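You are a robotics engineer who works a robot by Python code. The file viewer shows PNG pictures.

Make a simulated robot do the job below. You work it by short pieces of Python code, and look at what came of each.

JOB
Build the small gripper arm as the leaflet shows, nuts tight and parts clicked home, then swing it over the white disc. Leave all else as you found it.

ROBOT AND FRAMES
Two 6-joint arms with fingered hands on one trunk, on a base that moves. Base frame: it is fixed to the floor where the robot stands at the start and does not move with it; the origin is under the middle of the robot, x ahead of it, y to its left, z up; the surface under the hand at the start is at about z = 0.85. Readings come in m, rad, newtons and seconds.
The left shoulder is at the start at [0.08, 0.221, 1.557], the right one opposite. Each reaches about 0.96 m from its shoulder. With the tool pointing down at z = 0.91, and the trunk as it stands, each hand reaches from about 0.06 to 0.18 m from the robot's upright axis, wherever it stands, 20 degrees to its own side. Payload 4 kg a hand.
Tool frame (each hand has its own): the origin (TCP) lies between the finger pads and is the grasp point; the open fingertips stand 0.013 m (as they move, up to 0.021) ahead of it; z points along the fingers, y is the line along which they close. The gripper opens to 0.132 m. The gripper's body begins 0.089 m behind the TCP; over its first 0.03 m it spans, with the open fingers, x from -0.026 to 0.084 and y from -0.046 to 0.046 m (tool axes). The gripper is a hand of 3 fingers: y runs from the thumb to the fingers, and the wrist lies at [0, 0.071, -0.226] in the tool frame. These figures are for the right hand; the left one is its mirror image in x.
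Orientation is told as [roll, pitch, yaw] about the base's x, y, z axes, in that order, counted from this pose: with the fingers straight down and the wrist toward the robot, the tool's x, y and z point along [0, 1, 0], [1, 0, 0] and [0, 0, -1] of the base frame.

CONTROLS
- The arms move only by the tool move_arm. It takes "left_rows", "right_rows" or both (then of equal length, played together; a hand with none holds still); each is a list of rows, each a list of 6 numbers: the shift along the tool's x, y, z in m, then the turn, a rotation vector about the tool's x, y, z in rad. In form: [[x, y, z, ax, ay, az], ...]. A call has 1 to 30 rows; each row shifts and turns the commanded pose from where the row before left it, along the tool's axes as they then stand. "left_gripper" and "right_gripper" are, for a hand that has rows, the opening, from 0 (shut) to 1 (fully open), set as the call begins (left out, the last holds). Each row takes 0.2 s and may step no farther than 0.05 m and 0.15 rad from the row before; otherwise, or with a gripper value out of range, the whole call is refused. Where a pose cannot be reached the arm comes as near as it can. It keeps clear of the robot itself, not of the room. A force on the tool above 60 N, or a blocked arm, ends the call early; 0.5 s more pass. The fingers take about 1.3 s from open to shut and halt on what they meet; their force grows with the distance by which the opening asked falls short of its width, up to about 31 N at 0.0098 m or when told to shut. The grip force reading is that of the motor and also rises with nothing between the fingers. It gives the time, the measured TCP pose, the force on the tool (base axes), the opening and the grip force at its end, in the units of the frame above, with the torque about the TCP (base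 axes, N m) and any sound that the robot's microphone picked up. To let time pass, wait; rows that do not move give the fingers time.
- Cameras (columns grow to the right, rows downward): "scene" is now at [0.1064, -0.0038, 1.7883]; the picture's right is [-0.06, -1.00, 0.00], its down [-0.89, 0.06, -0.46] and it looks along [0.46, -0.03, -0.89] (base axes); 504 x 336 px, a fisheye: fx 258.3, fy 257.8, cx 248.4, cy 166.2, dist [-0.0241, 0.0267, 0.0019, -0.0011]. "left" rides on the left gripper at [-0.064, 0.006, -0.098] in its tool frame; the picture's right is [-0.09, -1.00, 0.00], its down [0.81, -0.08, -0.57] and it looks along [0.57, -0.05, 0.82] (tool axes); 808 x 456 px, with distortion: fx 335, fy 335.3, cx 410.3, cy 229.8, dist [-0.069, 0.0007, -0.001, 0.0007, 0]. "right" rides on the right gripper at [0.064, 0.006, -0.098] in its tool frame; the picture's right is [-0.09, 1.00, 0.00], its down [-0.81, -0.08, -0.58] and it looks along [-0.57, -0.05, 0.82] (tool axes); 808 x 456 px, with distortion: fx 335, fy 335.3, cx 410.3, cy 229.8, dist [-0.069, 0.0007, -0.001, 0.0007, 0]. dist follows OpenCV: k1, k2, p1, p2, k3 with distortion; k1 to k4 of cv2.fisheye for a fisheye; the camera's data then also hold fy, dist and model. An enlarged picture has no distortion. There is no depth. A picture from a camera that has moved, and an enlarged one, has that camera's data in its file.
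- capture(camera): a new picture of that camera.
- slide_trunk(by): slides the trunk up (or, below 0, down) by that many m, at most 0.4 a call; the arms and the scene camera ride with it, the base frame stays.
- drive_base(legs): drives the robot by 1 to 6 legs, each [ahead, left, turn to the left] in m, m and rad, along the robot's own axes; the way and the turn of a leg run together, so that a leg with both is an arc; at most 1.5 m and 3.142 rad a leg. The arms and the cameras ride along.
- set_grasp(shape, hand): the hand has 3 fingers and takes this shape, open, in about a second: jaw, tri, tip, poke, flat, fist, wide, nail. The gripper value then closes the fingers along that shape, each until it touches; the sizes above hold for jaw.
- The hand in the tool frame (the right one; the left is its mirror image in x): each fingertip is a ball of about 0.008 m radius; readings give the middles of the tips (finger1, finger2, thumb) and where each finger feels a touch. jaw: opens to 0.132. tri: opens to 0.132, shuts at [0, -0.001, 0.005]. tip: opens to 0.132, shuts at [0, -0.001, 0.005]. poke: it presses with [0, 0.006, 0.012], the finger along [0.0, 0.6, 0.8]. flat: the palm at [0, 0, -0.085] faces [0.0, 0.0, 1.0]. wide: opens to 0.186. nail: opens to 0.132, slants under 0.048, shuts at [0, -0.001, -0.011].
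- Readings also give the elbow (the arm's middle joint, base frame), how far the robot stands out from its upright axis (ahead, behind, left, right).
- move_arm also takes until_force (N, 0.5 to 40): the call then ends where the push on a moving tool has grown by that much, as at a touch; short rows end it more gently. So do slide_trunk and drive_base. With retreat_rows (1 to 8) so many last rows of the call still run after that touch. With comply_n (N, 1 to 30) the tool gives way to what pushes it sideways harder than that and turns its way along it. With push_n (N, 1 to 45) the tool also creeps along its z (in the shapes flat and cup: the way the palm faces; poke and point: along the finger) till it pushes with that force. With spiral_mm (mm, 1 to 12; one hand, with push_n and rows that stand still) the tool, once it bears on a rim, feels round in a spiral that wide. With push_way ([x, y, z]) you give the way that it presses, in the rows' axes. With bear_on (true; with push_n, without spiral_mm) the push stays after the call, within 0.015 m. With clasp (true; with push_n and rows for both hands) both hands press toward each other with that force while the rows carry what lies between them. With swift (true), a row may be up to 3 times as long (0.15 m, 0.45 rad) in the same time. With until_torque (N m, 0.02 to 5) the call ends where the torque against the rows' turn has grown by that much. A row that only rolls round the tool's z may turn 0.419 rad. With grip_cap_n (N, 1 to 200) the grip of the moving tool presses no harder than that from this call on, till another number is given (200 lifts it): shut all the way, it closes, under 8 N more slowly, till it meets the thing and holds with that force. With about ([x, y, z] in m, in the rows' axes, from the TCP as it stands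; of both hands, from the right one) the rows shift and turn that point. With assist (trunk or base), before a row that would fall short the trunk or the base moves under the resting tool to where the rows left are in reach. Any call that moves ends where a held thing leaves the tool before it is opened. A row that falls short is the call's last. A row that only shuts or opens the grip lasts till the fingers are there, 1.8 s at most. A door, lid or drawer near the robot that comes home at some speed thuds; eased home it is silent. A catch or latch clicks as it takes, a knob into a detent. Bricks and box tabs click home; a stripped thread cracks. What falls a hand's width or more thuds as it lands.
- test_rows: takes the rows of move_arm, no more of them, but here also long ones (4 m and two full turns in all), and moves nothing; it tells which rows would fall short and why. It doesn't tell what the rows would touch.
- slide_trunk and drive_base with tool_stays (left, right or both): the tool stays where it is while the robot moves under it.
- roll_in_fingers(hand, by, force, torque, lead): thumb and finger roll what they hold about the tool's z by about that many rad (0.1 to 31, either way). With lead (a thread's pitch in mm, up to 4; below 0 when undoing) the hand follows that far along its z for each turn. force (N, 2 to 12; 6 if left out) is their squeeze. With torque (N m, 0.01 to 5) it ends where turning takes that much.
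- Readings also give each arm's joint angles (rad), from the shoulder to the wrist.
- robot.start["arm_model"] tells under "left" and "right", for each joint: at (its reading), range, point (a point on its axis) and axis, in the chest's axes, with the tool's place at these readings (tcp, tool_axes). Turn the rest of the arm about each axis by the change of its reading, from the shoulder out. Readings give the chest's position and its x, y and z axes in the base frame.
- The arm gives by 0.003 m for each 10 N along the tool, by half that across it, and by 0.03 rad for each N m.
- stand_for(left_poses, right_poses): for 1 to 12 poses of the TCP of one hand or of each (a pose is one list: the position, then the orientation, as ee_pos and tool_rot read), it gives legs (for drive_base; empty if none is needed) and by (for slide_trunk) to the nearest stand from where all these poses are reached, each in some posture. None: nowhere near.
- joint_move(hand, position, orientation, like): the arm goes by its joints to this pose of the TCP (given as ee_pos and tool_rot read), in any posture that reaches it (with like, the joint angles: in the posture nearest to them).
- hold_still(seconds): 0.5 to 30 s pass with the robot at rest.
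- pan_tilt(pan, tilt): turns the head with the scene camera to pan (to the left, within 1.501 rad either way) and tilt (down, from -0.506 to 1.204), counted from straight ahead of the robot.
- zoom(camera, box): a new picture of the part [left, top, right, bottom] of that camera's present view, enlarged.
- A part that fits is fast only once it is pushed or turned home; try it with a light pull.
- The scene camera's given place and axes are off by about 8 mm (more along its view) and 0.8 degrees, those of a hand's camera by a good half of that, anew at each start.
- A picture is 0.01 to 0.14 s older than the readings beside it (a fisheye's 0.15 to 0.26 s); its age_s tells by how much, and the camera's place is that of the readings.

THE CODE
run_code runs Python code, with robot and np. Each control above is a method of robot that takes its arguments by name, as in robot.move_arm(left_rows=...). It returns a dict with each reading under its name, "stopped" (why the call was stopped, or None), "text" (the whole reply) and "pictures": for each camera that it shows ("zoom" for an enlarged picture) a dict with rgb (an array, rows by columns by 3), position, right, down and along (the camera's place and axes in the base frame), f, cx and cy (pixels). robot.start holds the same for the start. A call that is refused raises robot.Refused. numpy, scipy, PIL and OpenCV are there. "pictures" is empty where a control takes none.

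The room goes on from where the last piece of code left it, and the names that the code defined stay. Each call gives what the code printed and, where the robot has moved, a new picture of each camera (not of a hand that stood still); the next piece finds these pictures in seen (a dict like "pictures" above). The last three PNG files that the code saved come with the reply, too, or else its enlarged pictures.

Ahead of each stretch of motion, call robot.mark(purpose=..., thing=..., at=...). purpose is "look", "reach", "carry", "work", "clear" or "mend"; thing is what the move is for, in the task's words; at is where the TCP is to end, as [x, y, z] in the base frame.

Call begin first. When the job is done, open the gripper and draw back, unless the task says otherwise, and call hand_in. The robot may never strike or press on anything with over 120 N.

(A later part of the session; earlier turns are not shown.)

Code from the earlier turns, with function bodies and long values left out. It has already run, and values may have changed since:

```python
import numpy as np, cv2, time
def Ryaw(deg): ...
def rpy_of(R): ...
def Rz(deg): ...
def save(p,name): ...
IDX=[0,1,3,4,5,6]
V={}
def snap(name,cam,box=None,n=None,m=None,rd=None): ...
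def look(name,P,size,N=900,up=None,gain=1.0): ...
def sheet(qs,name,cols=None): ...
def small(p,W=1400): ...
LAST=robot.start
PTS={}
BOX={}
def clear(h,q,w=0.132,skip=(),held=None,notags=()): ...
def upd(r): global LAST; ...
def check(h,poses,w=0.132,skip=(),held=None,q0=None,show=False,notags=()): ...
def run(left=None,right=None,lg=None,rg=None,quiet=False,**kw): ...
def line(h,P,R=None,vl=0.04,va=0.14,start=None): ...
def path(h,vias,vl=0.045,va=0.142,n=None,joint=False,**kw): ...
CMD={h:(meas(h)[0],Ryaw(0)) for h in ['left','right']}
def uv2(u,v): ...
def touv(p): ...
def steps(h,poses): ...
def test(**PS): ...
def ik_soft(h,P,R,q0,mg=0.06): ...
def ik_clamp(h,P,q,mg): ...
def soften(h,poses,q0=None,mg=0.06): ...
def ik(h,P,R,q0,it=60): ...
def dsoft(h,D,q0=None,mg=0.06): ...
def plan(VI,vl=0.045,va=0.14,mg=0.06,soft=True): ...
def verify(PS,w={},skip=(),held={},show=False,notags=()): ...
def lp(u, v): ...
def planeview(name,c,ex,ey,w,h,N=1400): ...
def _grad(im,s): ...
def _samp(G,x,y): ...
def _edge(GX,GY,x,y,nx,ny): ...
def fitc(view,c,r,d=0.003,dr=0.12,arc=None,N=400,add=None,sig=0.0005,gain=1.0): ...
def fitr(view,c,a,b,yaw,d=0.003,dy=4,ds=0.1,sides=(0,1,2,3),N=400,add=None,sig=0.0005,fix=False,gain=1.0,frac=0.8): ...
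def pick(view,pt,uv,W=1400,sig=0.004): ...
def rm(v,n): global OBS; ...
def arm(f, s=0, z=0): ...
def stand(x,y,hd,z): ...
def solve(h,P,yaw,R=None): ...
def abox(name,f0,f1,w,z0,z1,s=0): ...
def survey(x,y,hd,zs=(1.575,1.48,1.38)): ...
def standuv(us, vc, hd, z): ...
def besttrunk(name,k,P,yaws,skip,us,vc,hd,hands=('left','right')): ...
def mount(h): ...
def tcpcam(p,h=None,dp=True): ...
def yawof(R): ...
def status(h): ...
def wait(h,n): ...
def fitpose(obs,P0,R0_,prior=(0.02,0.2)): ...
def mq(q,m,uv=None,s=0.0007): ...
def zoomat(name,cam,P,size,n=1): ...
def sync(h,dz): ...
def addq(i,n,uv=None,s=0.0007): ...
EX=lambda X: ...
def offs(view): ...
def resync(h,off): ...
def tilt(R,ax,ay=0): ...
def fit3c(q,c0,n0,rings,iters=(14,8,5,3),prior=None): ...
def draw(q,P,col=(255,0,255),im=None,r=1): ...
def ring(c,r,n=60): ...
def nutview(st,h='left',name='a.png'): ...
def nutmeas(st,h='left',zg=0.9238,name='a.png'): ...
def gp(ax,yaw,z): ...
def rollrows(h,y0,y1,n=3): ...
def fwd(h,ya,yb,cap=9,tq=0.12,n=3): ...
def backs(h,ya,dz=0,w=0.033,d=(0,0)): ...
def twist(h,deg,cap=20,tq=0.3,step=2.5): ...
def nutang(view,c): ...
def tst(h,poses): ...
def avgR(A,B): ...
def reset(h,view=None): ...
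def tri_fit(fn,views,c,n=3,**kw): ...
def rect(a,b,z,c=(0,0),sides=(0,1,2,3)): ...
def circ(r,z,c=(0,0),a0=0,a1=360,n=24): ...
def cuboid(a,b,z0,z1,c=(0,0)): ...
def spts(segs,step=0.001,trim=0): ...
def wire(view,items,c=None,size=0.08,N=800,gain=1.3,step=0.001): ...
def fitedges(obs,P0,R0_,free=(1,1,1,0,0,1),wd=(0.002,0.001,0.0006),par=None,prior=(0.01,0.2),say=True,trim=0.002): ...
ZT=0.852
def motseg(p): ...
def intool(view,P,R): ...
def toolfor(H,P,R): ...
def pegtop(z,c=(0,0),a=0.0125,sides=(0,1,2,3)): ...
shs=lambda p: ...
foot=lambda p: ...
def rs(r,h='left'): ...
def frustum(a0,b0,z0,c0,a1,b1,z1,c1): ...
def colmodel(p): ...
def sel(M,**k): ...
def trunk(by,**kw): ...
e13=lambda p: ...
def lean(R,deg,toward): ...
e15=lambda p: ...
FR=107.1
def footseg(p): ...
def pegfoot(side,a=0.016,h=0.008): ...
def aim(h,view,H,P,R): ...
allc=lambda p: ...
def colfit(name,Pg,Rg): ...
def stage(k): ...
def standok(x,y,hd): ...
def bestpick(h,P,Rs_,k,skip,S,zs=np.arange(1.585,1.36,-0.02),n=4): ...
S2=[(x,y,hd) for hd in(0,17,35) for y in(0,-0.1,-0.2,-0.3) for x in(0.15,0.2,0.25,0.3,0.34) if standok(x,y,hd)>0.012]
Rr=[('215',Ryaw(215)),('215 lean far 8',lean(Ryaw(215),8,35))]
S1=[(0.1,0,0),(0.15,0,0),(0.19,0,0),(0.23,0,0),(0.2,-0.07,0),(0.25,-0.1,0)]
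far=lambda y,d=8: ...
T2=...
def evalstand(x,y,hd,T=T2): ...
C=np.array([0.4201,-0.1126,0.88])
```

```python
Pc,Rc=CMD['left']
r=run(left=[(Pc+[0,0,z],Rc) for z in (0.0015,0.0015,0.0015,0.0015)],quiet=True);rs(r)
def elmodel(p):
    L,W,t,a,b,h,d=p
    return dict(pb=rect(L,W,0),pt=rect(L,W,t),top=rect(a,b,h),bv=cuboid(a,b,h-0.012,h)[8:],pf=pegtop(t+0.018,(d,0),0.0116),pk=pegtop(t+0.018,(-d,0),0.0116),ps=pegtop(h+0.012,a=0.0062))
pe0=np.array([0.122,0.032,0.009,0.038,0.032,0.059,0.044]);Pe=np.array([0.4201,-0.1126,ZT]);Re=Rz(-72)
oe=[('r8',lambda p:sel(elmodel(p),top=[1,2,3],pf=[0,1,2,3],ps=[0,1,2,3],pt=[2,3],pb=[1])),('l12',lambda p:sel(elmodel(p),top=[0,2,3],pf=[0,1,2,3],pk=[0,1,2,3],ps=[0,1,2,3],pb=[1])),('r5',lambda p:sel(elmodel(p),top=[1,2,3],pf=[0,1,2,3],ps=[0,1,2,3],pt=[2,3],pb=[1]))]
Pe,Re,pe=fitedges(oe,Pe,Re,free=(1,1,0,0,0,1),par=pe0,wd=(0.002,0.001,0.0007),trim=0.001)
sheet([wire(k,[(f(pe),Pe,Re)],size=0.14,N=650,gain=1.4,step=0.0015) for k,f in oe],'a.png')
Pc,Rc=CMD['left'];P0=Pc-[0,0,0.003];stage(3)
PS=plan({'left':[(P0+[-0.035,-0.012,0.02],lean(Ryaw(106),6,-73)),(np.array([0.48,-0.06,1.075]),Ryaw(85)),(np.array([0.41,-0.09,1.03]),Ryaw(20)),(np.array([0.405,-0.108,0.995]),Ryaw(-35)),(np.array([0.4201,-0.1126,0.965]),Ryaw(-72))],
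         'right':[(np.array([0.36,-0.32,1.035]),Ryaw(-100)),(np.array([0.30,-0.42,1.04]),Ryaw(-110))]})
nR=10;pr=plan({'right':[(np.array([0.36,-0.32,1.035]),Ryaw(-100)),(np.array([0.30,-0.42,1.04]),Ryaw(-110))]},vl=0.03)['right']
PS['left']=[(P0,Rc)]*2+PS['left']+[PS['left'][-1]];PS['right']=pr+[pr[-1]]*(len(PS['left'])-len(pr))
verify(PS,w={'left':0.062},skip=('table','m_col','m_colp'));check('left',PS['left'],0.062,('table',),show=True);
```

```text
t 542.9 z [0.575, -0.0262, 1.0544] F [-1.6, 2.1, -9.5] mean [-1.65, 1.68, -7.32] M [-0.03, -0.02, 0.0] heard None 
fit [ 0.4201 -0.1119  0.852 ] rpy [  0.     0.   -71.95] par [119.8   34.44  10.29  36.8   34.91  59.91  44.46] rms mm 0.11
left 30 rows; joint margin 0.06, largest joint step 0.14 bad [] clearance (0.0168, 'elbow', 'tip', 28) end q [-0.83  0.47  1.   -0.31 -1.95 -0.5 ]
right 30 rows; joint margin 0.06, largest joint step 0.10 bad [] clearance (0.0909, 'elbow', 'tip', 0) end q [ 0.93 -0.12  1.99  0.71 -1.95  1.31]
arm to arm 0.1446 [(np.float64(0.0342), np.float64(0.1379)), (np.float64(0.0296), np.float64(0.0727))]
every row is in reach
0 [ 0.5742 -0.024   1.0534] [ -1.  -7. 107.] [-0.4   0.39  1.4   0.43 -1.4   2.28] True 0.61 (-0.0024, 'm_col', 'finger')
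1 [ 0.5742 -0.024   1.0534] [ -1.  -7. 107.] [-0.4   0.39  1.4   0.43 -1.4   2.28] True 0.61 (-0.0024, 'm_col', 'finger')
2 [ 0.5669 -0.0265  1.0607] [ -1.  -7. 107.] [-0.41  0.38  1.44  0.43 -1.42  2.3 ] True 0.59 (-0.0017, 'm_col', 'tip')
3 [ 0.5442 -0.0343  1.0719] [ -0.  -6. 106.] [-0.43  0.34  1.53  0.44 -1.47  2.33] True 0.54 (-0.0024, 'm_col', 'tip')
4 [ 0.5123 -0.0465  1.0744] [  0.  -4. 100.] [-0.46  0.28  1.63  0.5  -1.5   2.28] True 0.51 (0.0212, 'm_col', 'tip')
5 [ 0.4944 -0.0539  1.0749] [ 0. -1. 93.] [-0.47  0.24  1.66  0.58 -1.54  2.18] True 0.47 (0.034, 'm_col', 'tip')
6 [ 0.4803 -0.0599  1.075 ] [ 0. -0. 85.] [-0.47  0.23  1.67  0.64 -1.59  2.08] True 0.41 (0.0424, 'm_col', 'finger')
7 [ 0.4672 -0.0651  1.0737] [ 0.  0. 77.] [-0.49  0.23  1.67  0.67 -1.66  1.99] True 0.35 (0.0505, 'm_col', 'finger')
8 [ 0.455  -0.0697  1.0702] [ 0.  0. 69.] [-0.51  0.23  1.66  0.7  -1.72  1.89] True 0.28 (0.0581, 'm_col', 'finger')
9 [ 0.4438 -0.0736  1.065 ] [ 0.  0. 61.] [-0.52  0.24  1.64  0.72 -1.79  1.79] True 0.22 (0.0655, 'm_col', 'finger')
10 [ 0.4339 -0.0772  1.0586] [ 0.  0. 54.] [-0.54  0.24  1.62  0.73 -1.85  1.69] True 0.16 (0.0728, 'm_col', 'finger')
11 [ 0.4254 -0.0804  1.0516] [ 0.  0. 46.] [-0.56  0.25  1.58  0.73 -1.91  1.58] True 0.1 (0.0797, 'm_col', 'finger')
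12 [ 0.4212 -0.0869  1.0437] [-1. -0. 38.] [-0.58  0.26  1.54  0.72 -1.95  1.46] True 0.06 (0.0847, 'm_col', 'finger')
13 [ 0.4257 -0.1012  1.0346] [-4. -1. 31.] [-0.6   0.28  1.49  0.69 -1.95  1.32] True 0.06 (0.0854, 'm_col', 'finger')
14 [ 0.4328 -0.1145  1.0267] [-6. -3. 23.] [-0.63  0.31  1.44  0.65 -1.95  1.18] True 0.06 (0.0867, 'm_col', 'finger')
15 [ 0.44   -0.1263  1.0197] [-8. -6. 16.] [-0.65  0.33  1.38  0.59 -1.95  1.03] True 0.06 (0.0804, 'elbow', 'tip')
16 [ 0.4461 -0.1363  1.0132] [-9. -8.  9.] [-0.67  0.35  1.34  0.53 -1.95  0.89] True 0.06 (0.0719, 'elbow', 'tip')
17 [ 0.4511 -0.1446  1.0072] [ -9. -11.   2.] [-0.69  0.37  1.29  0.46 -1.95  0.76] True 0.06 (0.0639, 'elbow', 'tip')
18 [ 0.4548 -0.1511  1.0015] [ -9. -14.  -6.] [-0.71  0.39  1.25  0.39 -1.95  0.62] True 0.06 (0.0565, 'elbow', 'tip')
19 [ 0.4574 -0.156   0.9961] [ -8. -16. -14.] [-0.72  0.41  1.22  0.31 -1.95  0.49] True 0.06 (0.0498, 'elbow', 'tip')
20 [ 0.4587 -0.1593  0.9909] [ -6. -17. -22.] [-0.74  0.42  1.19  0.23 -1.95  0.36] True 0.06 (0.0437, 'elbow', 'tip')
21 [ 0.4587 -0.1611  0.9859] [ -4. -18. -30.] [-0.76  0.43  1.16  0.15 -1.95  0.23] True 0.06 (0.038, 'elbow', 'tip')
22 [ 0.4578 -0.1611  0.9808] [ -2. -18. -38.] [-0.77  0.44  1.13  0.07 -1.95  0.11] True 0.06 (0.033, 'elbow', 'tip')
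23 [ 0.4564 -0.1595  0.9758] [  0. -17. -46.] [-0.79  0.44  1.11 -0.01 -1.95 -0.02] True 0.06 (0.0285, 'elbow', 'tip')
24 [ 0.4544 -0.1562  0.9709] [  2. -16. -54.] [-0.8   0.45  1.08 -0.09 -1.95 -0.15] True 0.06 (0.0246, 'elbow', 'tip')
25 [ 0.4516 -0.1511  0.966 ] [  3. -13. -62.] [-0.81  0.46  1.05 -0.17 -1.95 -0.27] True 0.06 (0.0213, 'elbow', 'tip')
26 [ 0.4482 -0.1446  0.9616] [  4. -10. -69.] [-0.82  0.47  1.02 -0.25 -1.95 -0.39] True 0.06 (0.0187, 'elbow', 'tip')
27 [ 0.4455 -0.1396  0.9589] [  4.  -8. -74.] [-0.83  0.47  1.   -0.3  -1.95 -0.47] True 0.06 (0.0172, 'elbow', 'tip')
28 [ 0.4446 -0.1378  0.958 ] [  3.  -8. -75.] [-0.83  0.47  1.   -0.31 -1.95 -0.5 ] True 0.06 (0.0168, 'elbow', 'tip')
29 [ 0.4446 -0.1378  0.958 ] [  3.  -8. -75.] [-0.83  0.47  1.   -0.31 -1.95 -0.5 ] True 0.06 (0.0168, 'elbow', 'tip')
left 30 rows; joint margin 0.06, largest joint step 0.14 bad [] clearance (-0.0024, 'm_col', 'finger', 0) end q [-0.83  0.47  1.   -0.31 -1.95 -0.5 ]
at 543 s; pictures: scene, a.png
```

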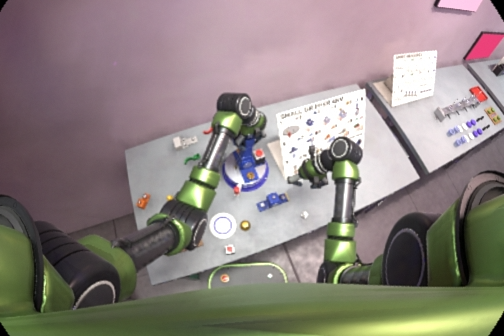

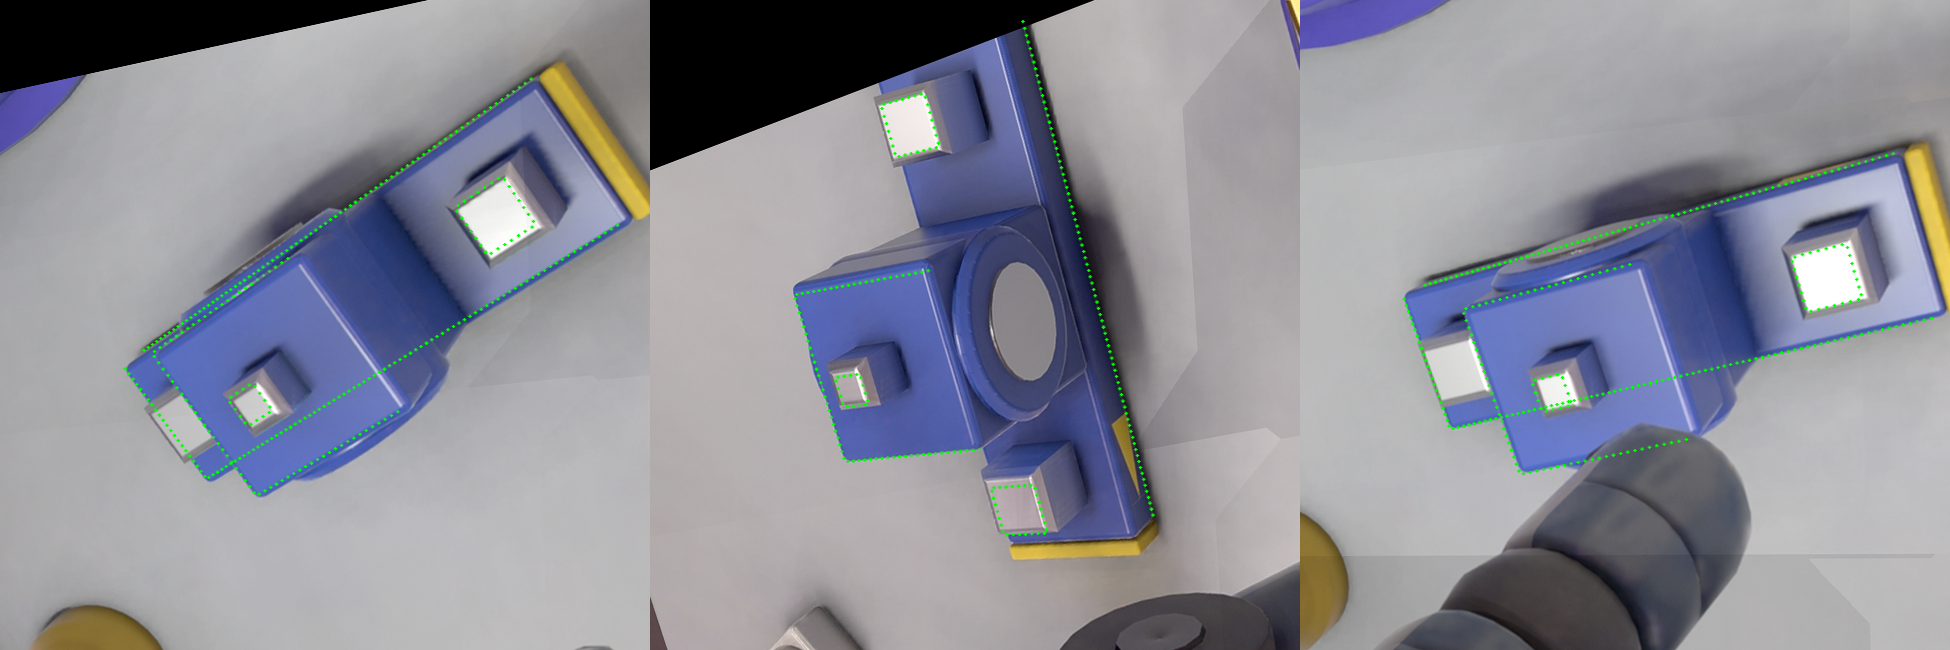

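```python
ye=-71.95;Rge=lean(Ryaw(ye+180),8,ye+90)
Pge=np.r_[Pe[:2],ZT+0.0465]-Rge@[0,0,0.004];Phe=Pge-Rge[:,2]*0.065
pl=plan({'left':[(P0+[-0.04,-0.012,0.012],lean(Ryaw(106),6,-73)),(np.array([0.485,0.02,1.075]),Ryaw(103)),(np.array([0.48,0.14,1.07]),Ryaw(98)),(np.array([0.49,0.25,1.06]),Ryaw(92))]},vl=0.03)['left']
pl=[(P0,Rc)]*3+pl
pr=plan({'right':[(np.array([0.405,-0.2,1.005]),Ryaw(-40)),(np.array([0.40,-0.17,0.985]),Ryaw(30)),(Phe,Rge)]})['right'];pr=pr+[pr[-1]]
PS={'left':pl+[pl[-1]]*(len(pr)-len(pl)),'right':pr}
verify(PS,w={'left':0.062},skip=('table','m_col','m_colp'));check('right',PS['right'],0.03,('table',),show=True);print(pl[-1][0],np.degrees(rpy_of(pl[-1][1])))
Hh=(Rge.T@(Pe-Pge),Rge.T@Re)
for d in(0,0.03,0.05):
    P_,R_=toolfor(Hh,arm(-0.015,0,1.10+d),Rz(FR));q,m=solve('right',P_,-73,R_);print(P_,np.degrees(rpy_of(R_)),round(m,2),clear('right',q,0.04,['table','elbow']))
```

```text
left 30 rows; joint margin 0.06, largest joint step 0.13 bad [] clearance (0.0625, 'leaflet', 'finger', 0) end q [ 0.24  0.13  1.77  0.74 -1.95  1.63]
right 30 rows; joint margin 0.06, largest joint step 0.13 bad [] clearance (0.0292, 'elbow', 'tip', 28) end q [-0.49  0.07  1.56 -0.69 -1.83 -1.57]
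arm to arm 0.0442 [(np.float64(0.0283), np.float64(0.0481)), (np.float64(0.0167), np.float64(0.1382))]
every row is in reach
0 [ 0.4169 -0.2133  1.0226] [ -0.   0. -89.] [ 0.18 -0.09  1.9   0.72 -1.88  1.59] True 0.12 (0.088, 'elbow', 'tip')
1 [ 0.4154 -0.2123  1.0207] [ -0.   0. -85.] [ 0.18 -0.08  1.89  0.72 -1.93  1.52] True 0.08 (0.0864, 'elbow', 'tip')
2 [ 0.4266 -0.2094  1.0169] [  3.  -1. -78.] [ 0.16 -0.06  1.86  0.71 -1.95  1.4 ] True 0.06 (0.0814, 'elbow', 'tip')
3 [ 0.4423 -0.2056  1.0124] [  6.  -2. -71.] [ 0.14 -0.04  1.83  0.68 -1.95  1.27] True 0.06 (0.0764, 'elbow', 'tip')
4 [ 0.4563 -0.2017  1.0082] [  9.  -5. -64.] [ 0.11 -0.02  1.8   0.64 -1.95  1.13] True 0.06 (0.0714, 'elbow', 'tip')
5 [ 0.4687 -0.1978  1.0042] [ 11.  -8. -57.] [ 0.09 -0.01  1.78  0.58 -1.95  1.  ] True 0.06 (0.0664, 'elbow', 'tip')
6 [ 0.4794 -0.1941  1.0006] [ 12. -11. -51.] [ 0.06  0.    1.75  0.53 -1.95  0.87] True 0.06 (0.0619, 'elbow', 'tip')
7 [ 0.4885 -0.1904  0.9974] [ 13. -15. -44.] [ 0.03  0.01  1.74  0.46 -1.95  0.75] True 0.06 (0.0585, 'elbow', 'tip')
8 [ 0.4959 -0.1869  0.9945] [ 12. -18. -36.] [ 0.01  0.02  1.72  0.39 -1.95  0.62] True 0.06 (0.0561, 'elbow', 'tip')
9 [ 0.5015 -0.1834  0.9919] [ 11. -21. -29.] [-0.02  0.03  1.71  0.32 -1.95  0.5 ] True 0.06 (0.0531, 'leaflet', 'tip')
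10 [ 0.5056 -0.1798  0.9896] [  9. -23. -21.] [-0.04  0.03  1.7   0.24 -1.95  0.38] True 0.06 (0.0474, 'leaflet', 'tip')
11 [ 0.5081 -0.1763  0.9875] [  7. -25. -12.] [-0.07  0.04  1.69  0.17 -1.95  0.26] True 0.06 (0.0432, 'leaflet', 'tip')
12 [ 0.509  -0.1726  0.9855] [  4. -26.  -3.] [-0.09  0.04  1.68  0.09 -1.95  0.14] True 0.06 (0.0408, 'leaflet', 'tip')
13 [ 0.5085 -0.169   0.9836] [  1. -27.   5.] [-0.12  0.04  1.67  0.01 -1.95  0.02] True 0.06 (0.041, 'leaflet', 'tip')
14 [ 0.5065 -0.1653  0.9818] [ -2. -26.  14.] [-0.14  0.04  1.67 -0.06 -1.95 -0.09] True 0.06 (0.0417, 'leaflet', 'tip')
15 [ 0.503  -0.1615  0.9801] [ -5. -25.  23.] [-0.17  0.04  1.67 -0.14 -1.95 -0.21] True 0.06 (0.0415, 'leaflet', 'tip')
16 [ 0.4981 -0.1578  0.9785] [ -7. -23.  31.] [-0.2   0.03  1.67 -0.21 -1.95 -0.33] True 0.06 (0.04, 'elbow', 'tip')
17 [ 0.4916 -0.154   0.9769] [ -9. -20.  39.] [-0.23  0.03  1.67 -0.28 -1.95 -0.44] True 0.06 (0.037, 'elbow', 'tip')
18 [ 0.4841 -0.1503  0.9755] [-10. -17.  47.] [-0.26  0.03  1.66 -0.35 -1.95 -0.56] True 0.06 (0.0345, 'elbow', 'tip')
19 [ 0.4758 -0.1465  0.9741] [-10. -14.  54.] [-0.28  0.02  1.66 -0.41 -1.95 -0.68] True 0.06 (0.0329, 'elbow', 'tip')
20 [ 0.4669 -0.1427  0.9727] [ -9. -11.  61.] [-0.31  0.02  1.66 -0.47 -1.95 -0.79] True 0.06 (0.0325, 'elbow', 'tip')
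21 [ 0.4576 -0.1388  0.9716] [-7. -8. 68.] [-0.34  0.02  1.65 -0.52 -1.95 -0.91] True 0.06 (0.0325, 'elbow', 'tip')
22 [ 0.448  -0.1349  0.9706] [-5. -5. 74.] [-0.37  0.02  1.64 -0.56 -1.95 -1.03] True 0.06 (0.0326, 'elbow', 'tip')
23 [ 0.4385 -0.1308  0.97  ] [-2. -3. 81.] [-0.39  0.03  1.63 -0.6  -1.95 -1.15] True 0.06 (0.0328, 'elbow', 'tip')
24 [ 0.429  -0.1265  0.9697] [ 2. -1. 88.] [-0.42  0.04  1.61 -0.63 -1.95 -1.27] True 0.06 (0.0333, 'elbow', 'tip')
25 [ 0.4211 -0.1218  0.9697] [ 6.  0. 94.] [-0.45  0.05  1.6  -0.66 -1.94 -1.39] True 0.07 (0.0325, 'elbow', 'tip')
26 [ 0.4254 -0.1149  0.9681] [  7.   0. 102.] [-0.47  0.06  1.58 -0.68 -1.88 -1.49] True 0.12 (0.0307, 'elbow', 'tip')
27 [ 0.4282 -0.1104  0.9671] [  8.   0. 106.] [-0.48  0.06  1.57 -0.69 -1.85 -1.55] True 0.16 (0.0296, 'elbow', 'tip')
28 [ 0.4292 -0.1089  0.9668] [  8.   0. 108.] [-0.49  0.07  1.56 -0.69 -1.83 -1.57] True 0.17 (0.0292, 'elbow', 'tip')
29 [ 0.4292 -0.1089  0.9668] [  8.   0. 108.] [-0.49  0.07  1.56 -0.69 -1.83 -1.57] True 0.17 (0.0292, 'elbow', 'tip')
right 30 rows; joint margin 0.06, largest joint step 0.13 bad [] clearance (0.0292, 'elbow', 'tip', 28) end q [-0.49  0.07  1.56 -0.69 -1.83 -1.57]
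[0.4904 0.25   1.06  ] [-0.081  0.008 92.068]
[ 0.5752 -0.0281  1.1505] [  8.       0.     -72.9006] 0.14 (0.0249, 'm_colp', 'tip')
[ 0.5752 -0.0281  1.1805] [  8.       0.     -72.9006] 0.08 (0.0514, 'm_colp', 'tip')
[ 0.5752 -0.0281  1.2005] [  8.       0.     -72.9006] 0.05 (0.0705, 'm_colp', 'tip')
at 543 s; pictures: scene
```

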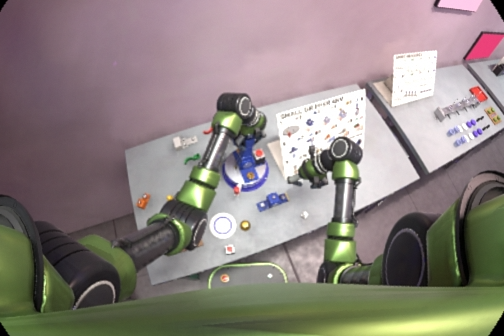

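```python
pr=plan({'right':[(np.array([0.395,-0.2,1.005]),Ryaw(-40)),(np.array([0.385,-0.17,0.99]),Ryaw(30)),(Phe,Rge)]})['right'];pr=wait('right',5)+pr+[pr[-1]]
PS={'left':pl+[pl[-1]]*(len(pr)-len(pl)),'right':pr}
verify(PS,w={'left':0.062},skip=('table','m_col','m_colp'))
robot.mark(purpose='reach',thing='elbow',at=[0.42,-0.112,0.9])
r=run(**PS,lg=0.062/0.132)
r=robot.set_grasp(shape='jaw',hand='right');upd(r);status('right')
snap('r10','right',box=[200,0,640,260],n=3,m=2);save(small(V['r10'],1300),'a.png')
```

```text
left 35 rows; joint margin 0.06, largest joint step 0.13 bad [] clearance (0.0625, 'leaflet', 'finger', 0) end q [ 0.24  0.13  1.77  0.74 -1.95  1.63]
right 35 rows; joint margin 0.06, largest joint step 0.14 bad [] clearance (0.0292, 'elbow', 'tip', 33) end q [-0.49  0.07  1.56 -0.69 -1.83 -1.57]
arm to arm 0.1062 [(np.float64(0.0283), np.float64(0.0481)), (np.float64(0.0149), np.float64(0.1386))]
every row is in reach
left 
t=547.6 stopped: None {"left joints allow a turn about the tool's z of": [0.0, -1.396], "right joints allow a turn about the tool's z of": [2.793, -3.142]}
  left [0.4925 0.2492 1.0585] [-0.06  0.   91.73] err mm [ 2.1 -0.8 -1.5] F [0.5, -0.1, 0.0] M [0.02, -0.01, -0.01] w 0.0612 grip 0.0 q [ 0.24  0.12  1.78  0.75 -1.95  1.63] chest z 1.5782
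  right [ 0.4989 -0.1718  0.9898] [  3.84 -26.87  -3.44] err mm [ 0.5 -0.2  0.5] F [-0.3, -0.7, 0.2] M [-0.02, 0.01, 0.03] w 0.026 grip 0.0 q [-0.1  -0.01  1.75  0.09 -1.96  0.14] chest z 1.5782
t=551.7 stopped: None {"left joints allow a turn about the tool's z of": [0.0, -1.396], "right joints allow a turn about the tool's z of": [0.175, -1.396]}
  left [0.4925 0.2477 1.0582] [-0.06  0.11 91.73] err mm [ 2.1 -2.3 -1.8] F [0.2, -0.1, 0.9] M [-0.03, 0.01, 0.03] w 0.0612 grip 0.0 q [ 0.24  0.12  1.78  0.75 -1.95  1.63] chest z 1.5781
  right [ 0.4285 -0.1097  0.9658] [  7.91   0.06 108.17] err mm [-0.7 -0.8 -1. ] F [-0.8, 0.7, 0.7] M [-0.03, 0.0, -0.01] w 0.026 grip 0.2 q [-0.49  0.05  1.58 -0.69 -1.84 -1.57] chest z 1.5781
right cam tcp [ 0.4304 -0.1084  0.9659] [  7.95   0.21 108.15] | read [ 0.4284 -0.1098  0.9657] [  7.91   0.06 108.06] | cmd [ 0.4292 -0.1089  0.9668] [  8.     0.   108.05] | cam-cmd [ 1.2  0.5 -0.9] read-cmd [-0.8 -0.9 -1.1]
at 553 s; pictures: scene, right, left, a.png
```

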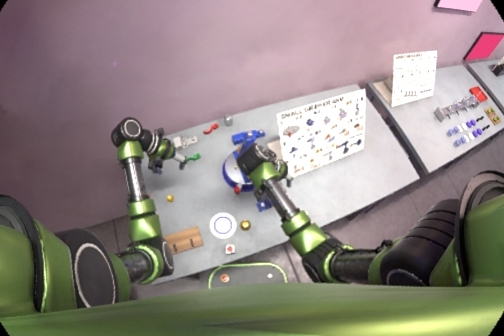

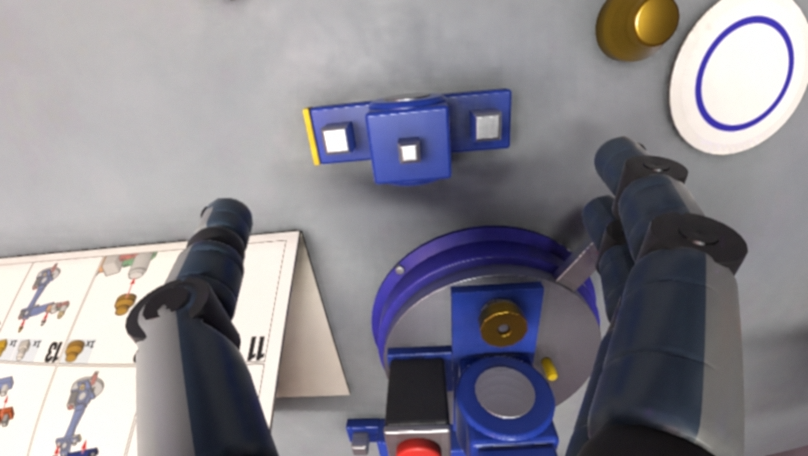

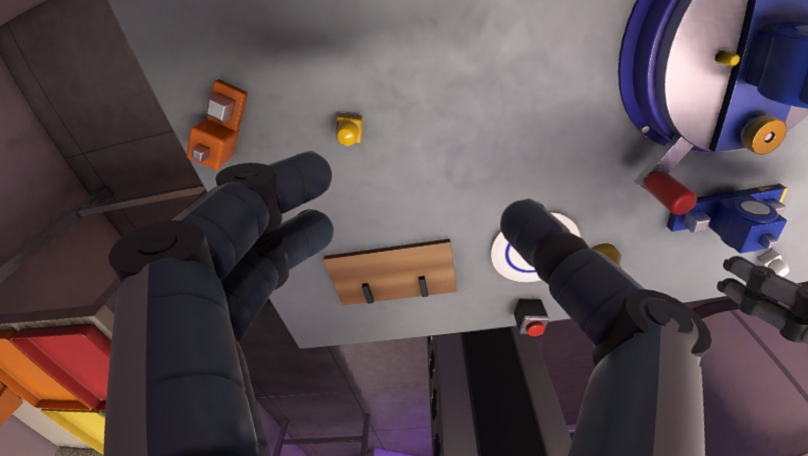

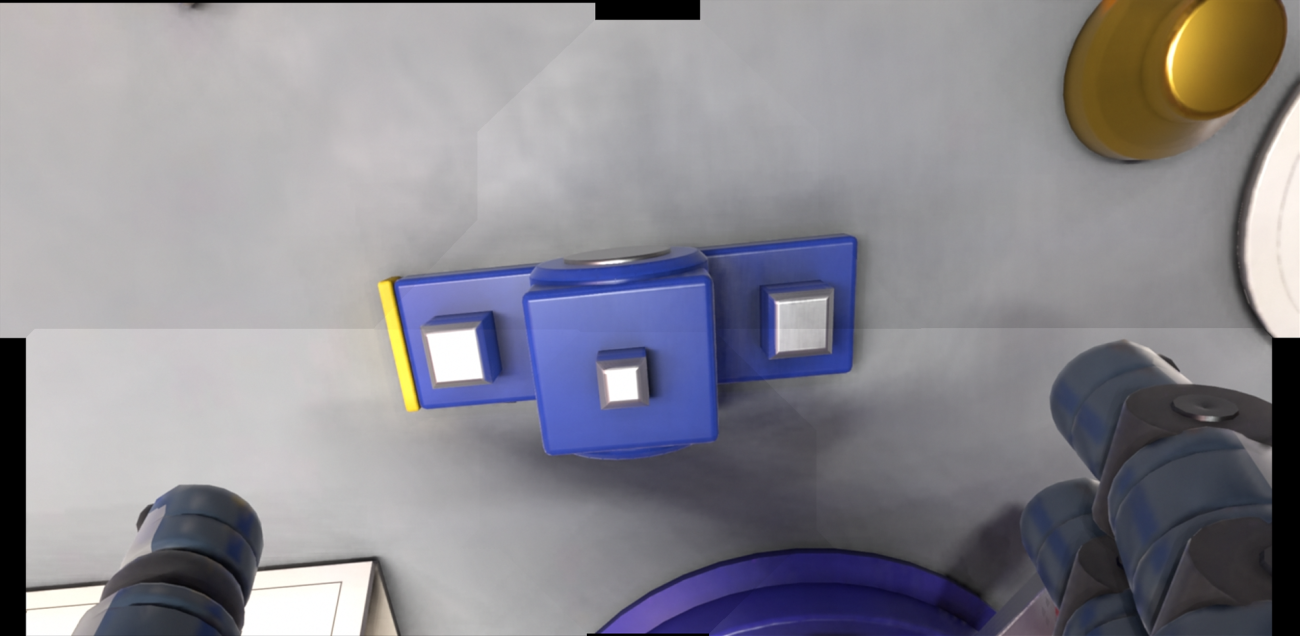

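```python
e10=lambda p:sel(elmodel(p),top=[0,1,2],pf=[0,1,2,3],pk=[0,1,2,3],ps=[0,1,2,3],pt=[1,2],pb=[3])
P_,R_,pe=fitedges(oe+[('r10',e10)],Pe,Re,free=(1,1,0,0,0,1),par=pe,wd=(0.0012,0.0008,0.0005),trim=0.001)
Pe,Re,_=fitedges([('r10',e10(pe))],P_,R_,free=(1,1,1,0,0,1),wd=(0.0012,0.0008,0.0005),trim=0.001)
A=wire('r10',[(e10(pe),Pe,Re)],size=0.14,N=900,gain=1.2)
snap('l22','left',box=[150,50,400,200],n=2,m=1)
reset('right','r10');ye=np.degrees(np.arctan2(Re[1,0],Re[0,0]));Rge=lean(Ryaw(ye+180),8,ye+90)
Pge=Pe+[0,0,0.0465]-Rge@[0,0,0.004]
pr=plan({'right':[(Pge-Rge[:,2]*0.04,Rge),(Pge,Rge)]},vl=0.016)['right'];pr=wait('right',1)+pr+[pr[-1]]
verify({'right':pr},w={'right':0.06},skip=('table','elbow'))
r=run(right=pr,rg=0.058/0.132,grip_cap_n=200);status('right')
snap('r11','right',box=[220,90,590,330],n=2,m=2)
e11=lambda p:sel(elmodel(p),top=[0,1,2],ps=[0,1,2,3],pb=[3])
P_,R_,_=fitedges([('r11',e11(pe))],Pe,Re,free=(1,1,1,0,0,1),wd=(0.0015,0.0008,0.0005),trim=0.001)
H=intool('r11',P_,R_);print('grip point in tool',H[0]+H[1]@[0,0,0.0465])
sheet([A,wire('r11',[(e10(pe),P_,R_)],size=0.14,N=900,gain=1.2)],'a.png')
```

```text
fit [ 0.4204 -0.112   0.852 ] rpy [  0.     0.   -71.96] par [117.9   34.06  11.92  36.22  34.85  60.39  44.79] rms mm 0.08
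fit [ 0.4205 -0.1119  0.8516] rpy [  0.     0.   -71.83] par [] rms mm 0.05
right 8 rows; joint margin 0.18, largest joint step 0.05 bad [] clearance (0.0631, 'lid', 'tip', 6) end q [-0.49  0.07  1.37 -0.67 -1.69 -1.45]
arm to arm 0.1692 [(np.float64(0.0154), np.float64(0.0018))]
every row is in reach

t=555.9 stopped: None {"right joints allow a turn about the tool's z of": [0.524, -1.396]}
  right [ 0.4203 -0.1121  0.9029] [  7.91   0.06 108.06] err mm [-0.8 -0.4  0.8] F [1.1, -0.7, 0.2] M [0.0, 0.01, -0.01] w 0.0574 grip 0.1 q [-0.49  0.05  1.4  -0.67 -1.7  -1.44] chest z 1.5782
right cam tcp [ 0.4193 -0.1111  0.9012] [  7.96   0.1  108.1 ] | read [ 0.4203 -0.1121  0.9029] [  7.91   0.06 108.06] | cmd [ 0.4211 -0.1117  0.9021] [  8.     0.   108.17] | cam-cmd [-1.8  0.6 -0.9] read-cmd [-0.8 -0.4  0.8]
fit [ 0.4192 -0.1129  0.8562] rpy [  0.     0.   -70.77] par [] rms mm 0.07
grip point in tool [ 0.0008 -0.0017 -0.0014]
at 556 s; pictures: scene, right, a.png
```

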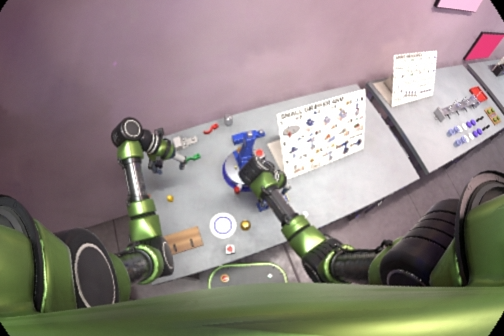

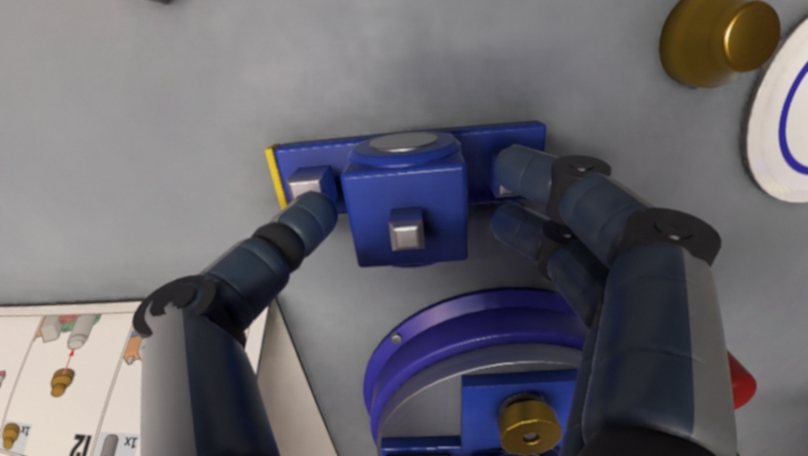

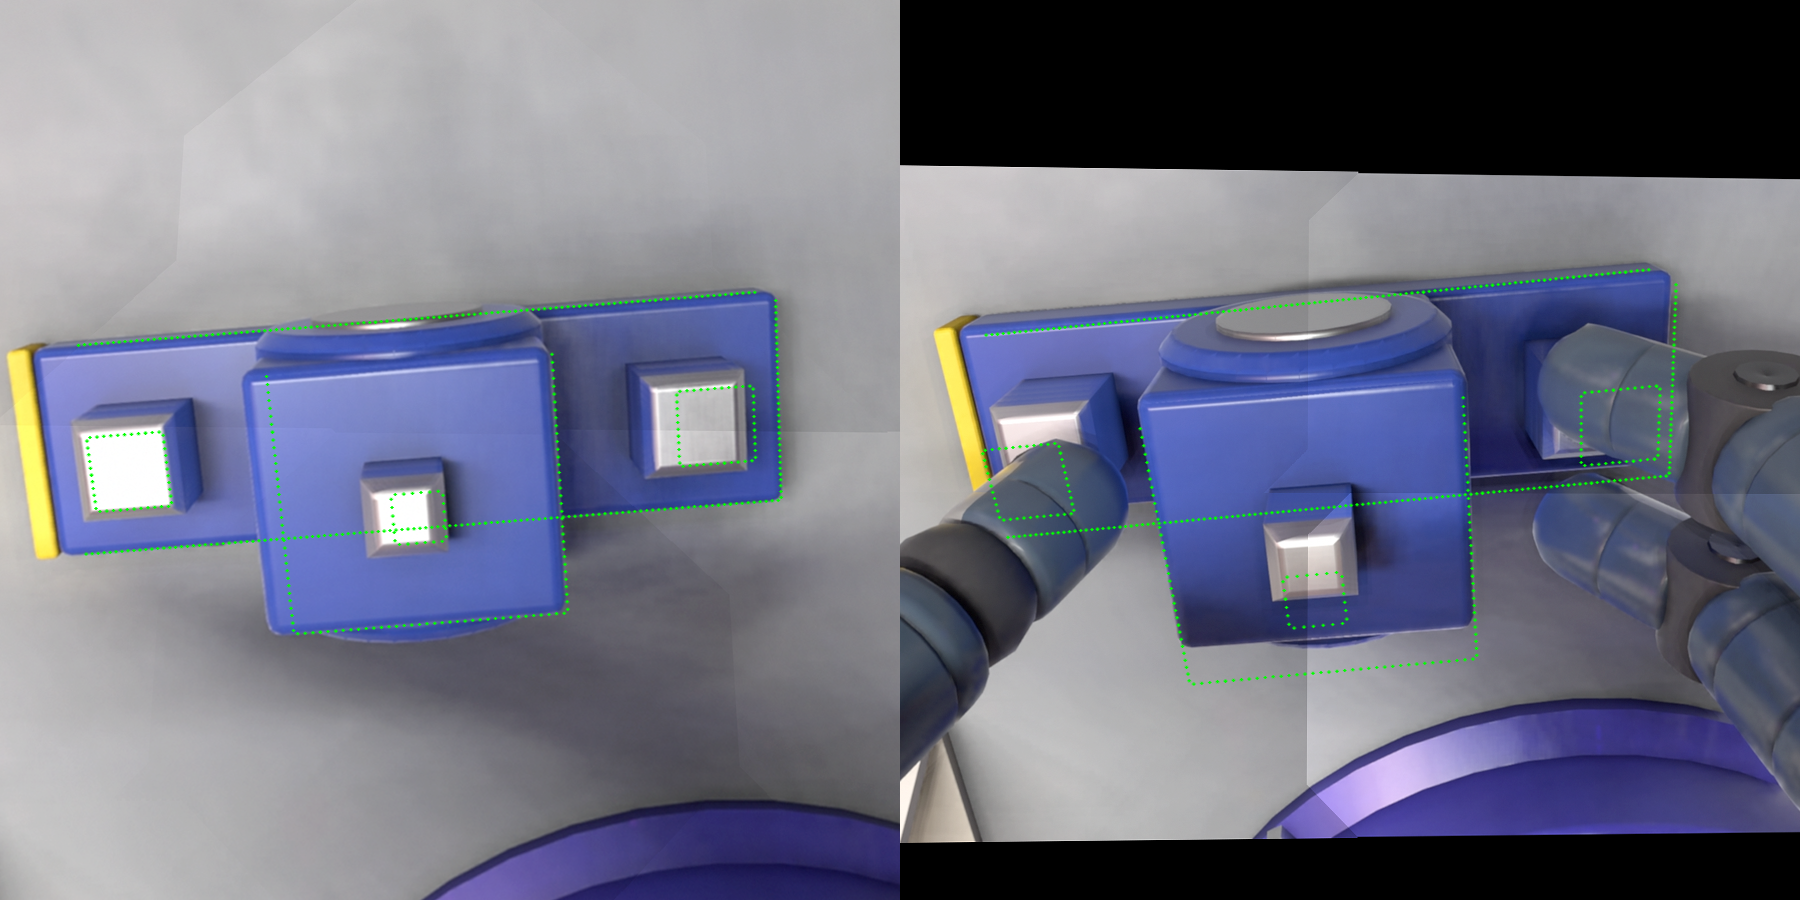

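```python
Q=[fitr('r10',PTS['epeg2'],0.0116,0.0116,-72,d=0.002,ds=0.04),fitr('r10',PTS['epeg1'],0.0116,0.0116,-72,d=0.002,ds=0.04),fitr('r10',PTS['epeg0'],0.006,0.006,-72,d=0.002,ds=0.08),fitr('r10',PTS['epeg0']-[0,0,0.0125],0.04,0.034,-72,d=0.002,ds=0.06,sides=(0,1,2,3))]
for q in Q:print(q['c'],round(q['a']*1000,2),round(q['b']*1000,2),round(q['yaw'],2))
Q2=[fitr('r11',PTS['epeg0']+[-0.0012,0,0],0.006,0.006,-72,d=0.0025,ds=0.08),fitr('r11',PTS['epeg0']+[-0.0012,0,-0.0125],0.04,0.034,-72,d=0.0025,ds=0.06)]
for q in Q2:print(q['c'],round(q['a']*1000,2),round(q['b']*1000,2),round(q['yaw'],2))
sheet(Q+Q2,'a.png',3)
```

```text
[ 0.4349 -0.1555  0.8789] 12.41 12.53 -71.83
[ 0.4076 -0.072   0.8789] 12.61 12.15 -71.88
[ 0.421  -0.1137  0.923 ] 6.01 6.66 -71.92
[ 0.4219 -0.1131  0.9105] 39.71 34.26 -71.75
[ 0.4196 -0.1148  0.923 ] 6.55 6.55 -72.07
[ 0.419  -0.1134  0.9105] 38.75 33.36 -71.6
at 556 s; pictures: a.png
```

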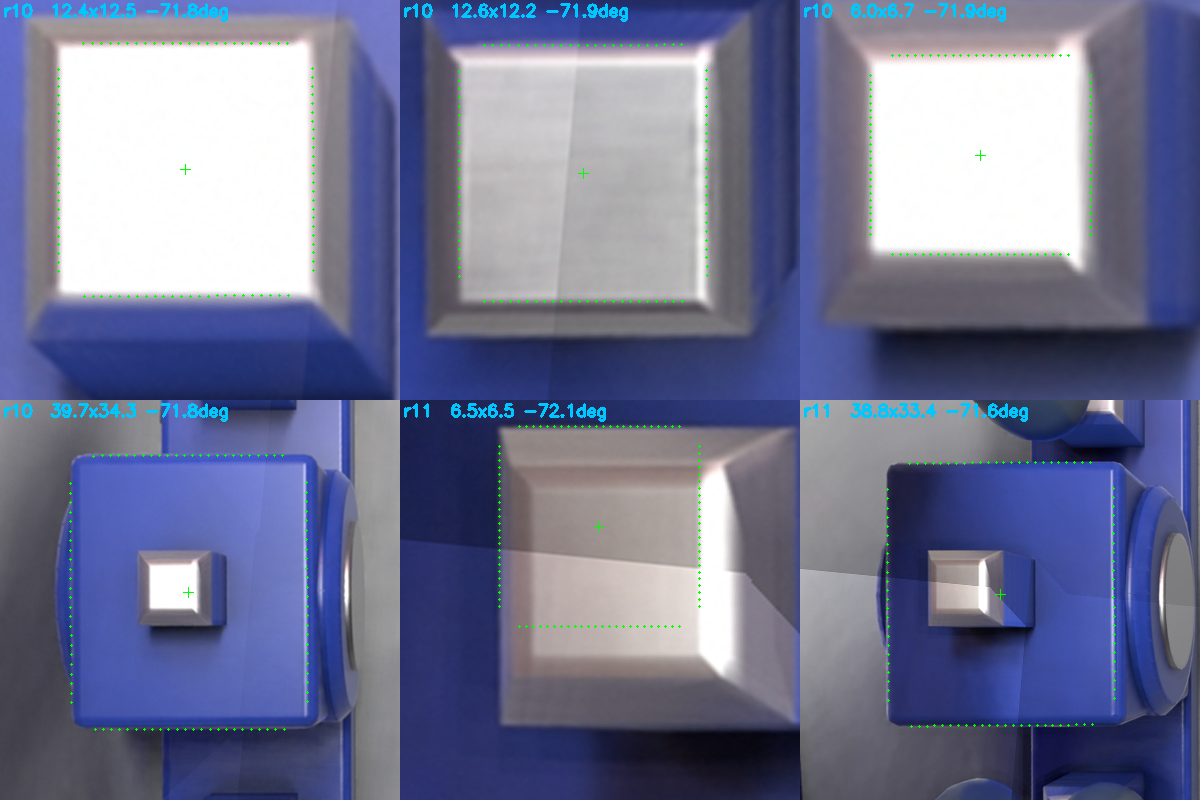

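```python
Pg,Rg=CMD['right'];Pg=Pg+Rg@[0.0006,-0.0024,0]
r=run(right=[(Pg,Rg)]*5,rg=0.0);print(r['right_fingertips'])
snap('r12','right',box=[220,90,590,330],n=2,m=2)
def elseg(p,pegs=False):
    a,b,h,W,Lb,Lf,t,ws,hs=p
    S=[((a/2,-b/2+.003,h-.001),(a/2,b/2-.002,h-.001)),((-a/2,-b/2+.003,h-.001),(-a/2,b/2-.002,h-.001)),((-a/2+.002,b/2,h-.0005),(-0.010,b/2,h-.0005)),((0.010,b/2,h-.0005),(a/2-.002,b/2,h-.0005)),
       ((-Lb+.003,-W/2,.0008),(-.022,-W/2,.0008)),((.022,-W/2,.0008),(Lf-.006,-W/2,.0008)),((-Lb,-W/2+.002,t-.001),(-Lb,-.004,t-.001)),((Lf,-W/2+.002,t),(Lf,W/2-.004,t))]+rect(ws,ws,hs,sides=(0,1,2))
    if pegs:S+=pegtop(0.0269,(0.0439,0),0.0124)+pegtop(0.0269,(-0.0439,0),0.0124)
    return S
pe=np.array([0.039,0.035,0.059,0.034,0.060,0.064,0.009,0.0098,0.069]);Re=Rz(-71.87)
Pa,Ra,_=fitedges([('r10',pegtop(0.0269,(0.0439,0),0.0124)+pegtop(0.0269,(-0.0439,0),0.0124))],[0.4212,-0.1137,ZT],Re,free=(1,1,0,0,0,1),wd=(0.0005,0.0003),trim=0.001)
sheet([wire('r10',[(elseg(pe,True),Pa,Ra)],size=0.14,N=900,gain=1.2),wire('r11',[(elseg(pe),np.array([0.4187,-0.1137,ZT-0.001]),Ra)],size=0.14,N=900,gain=1.2)],'a.png')
```

```text
t=557.4 stopped: None {'left_mean force': [0.31, 0.09, 0.07], 'right_mean force': [0.01, 0.09, 0.0], 'right_touch': [[0.0119, 0.0202, 0.005], [-0.0118, 0.019, 0.0053], [0.0006, -0.0203, 0.0027]], "right joints allow a turn about the tool's z of": [0.524, -1.396]}
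  right [ 0.4211 -0.1144  0.9037] [  7.91  -0.06 108.06] err mm [-0.2 -0.3  1.5] F [-0.7, 0.4, -0.6] M [0.07, 0.03, 0.0] w 0.0369 grip 30.9 q [-0.49  0.05  1.4  -0.67 -1.69 -1.45] chest z 1.5781
[[0.0118, 0.0249, 0.0045], [-0.0123, 0.025, 0.006], [0.0004, -0.0243, 0.0036]]
fit [ 0.4212 -0.1137  0.852 ] rpy [  0.     0.   -71.93] par [] rms mm 0.05
at 557 s; pictures: scene, right, a.png
```

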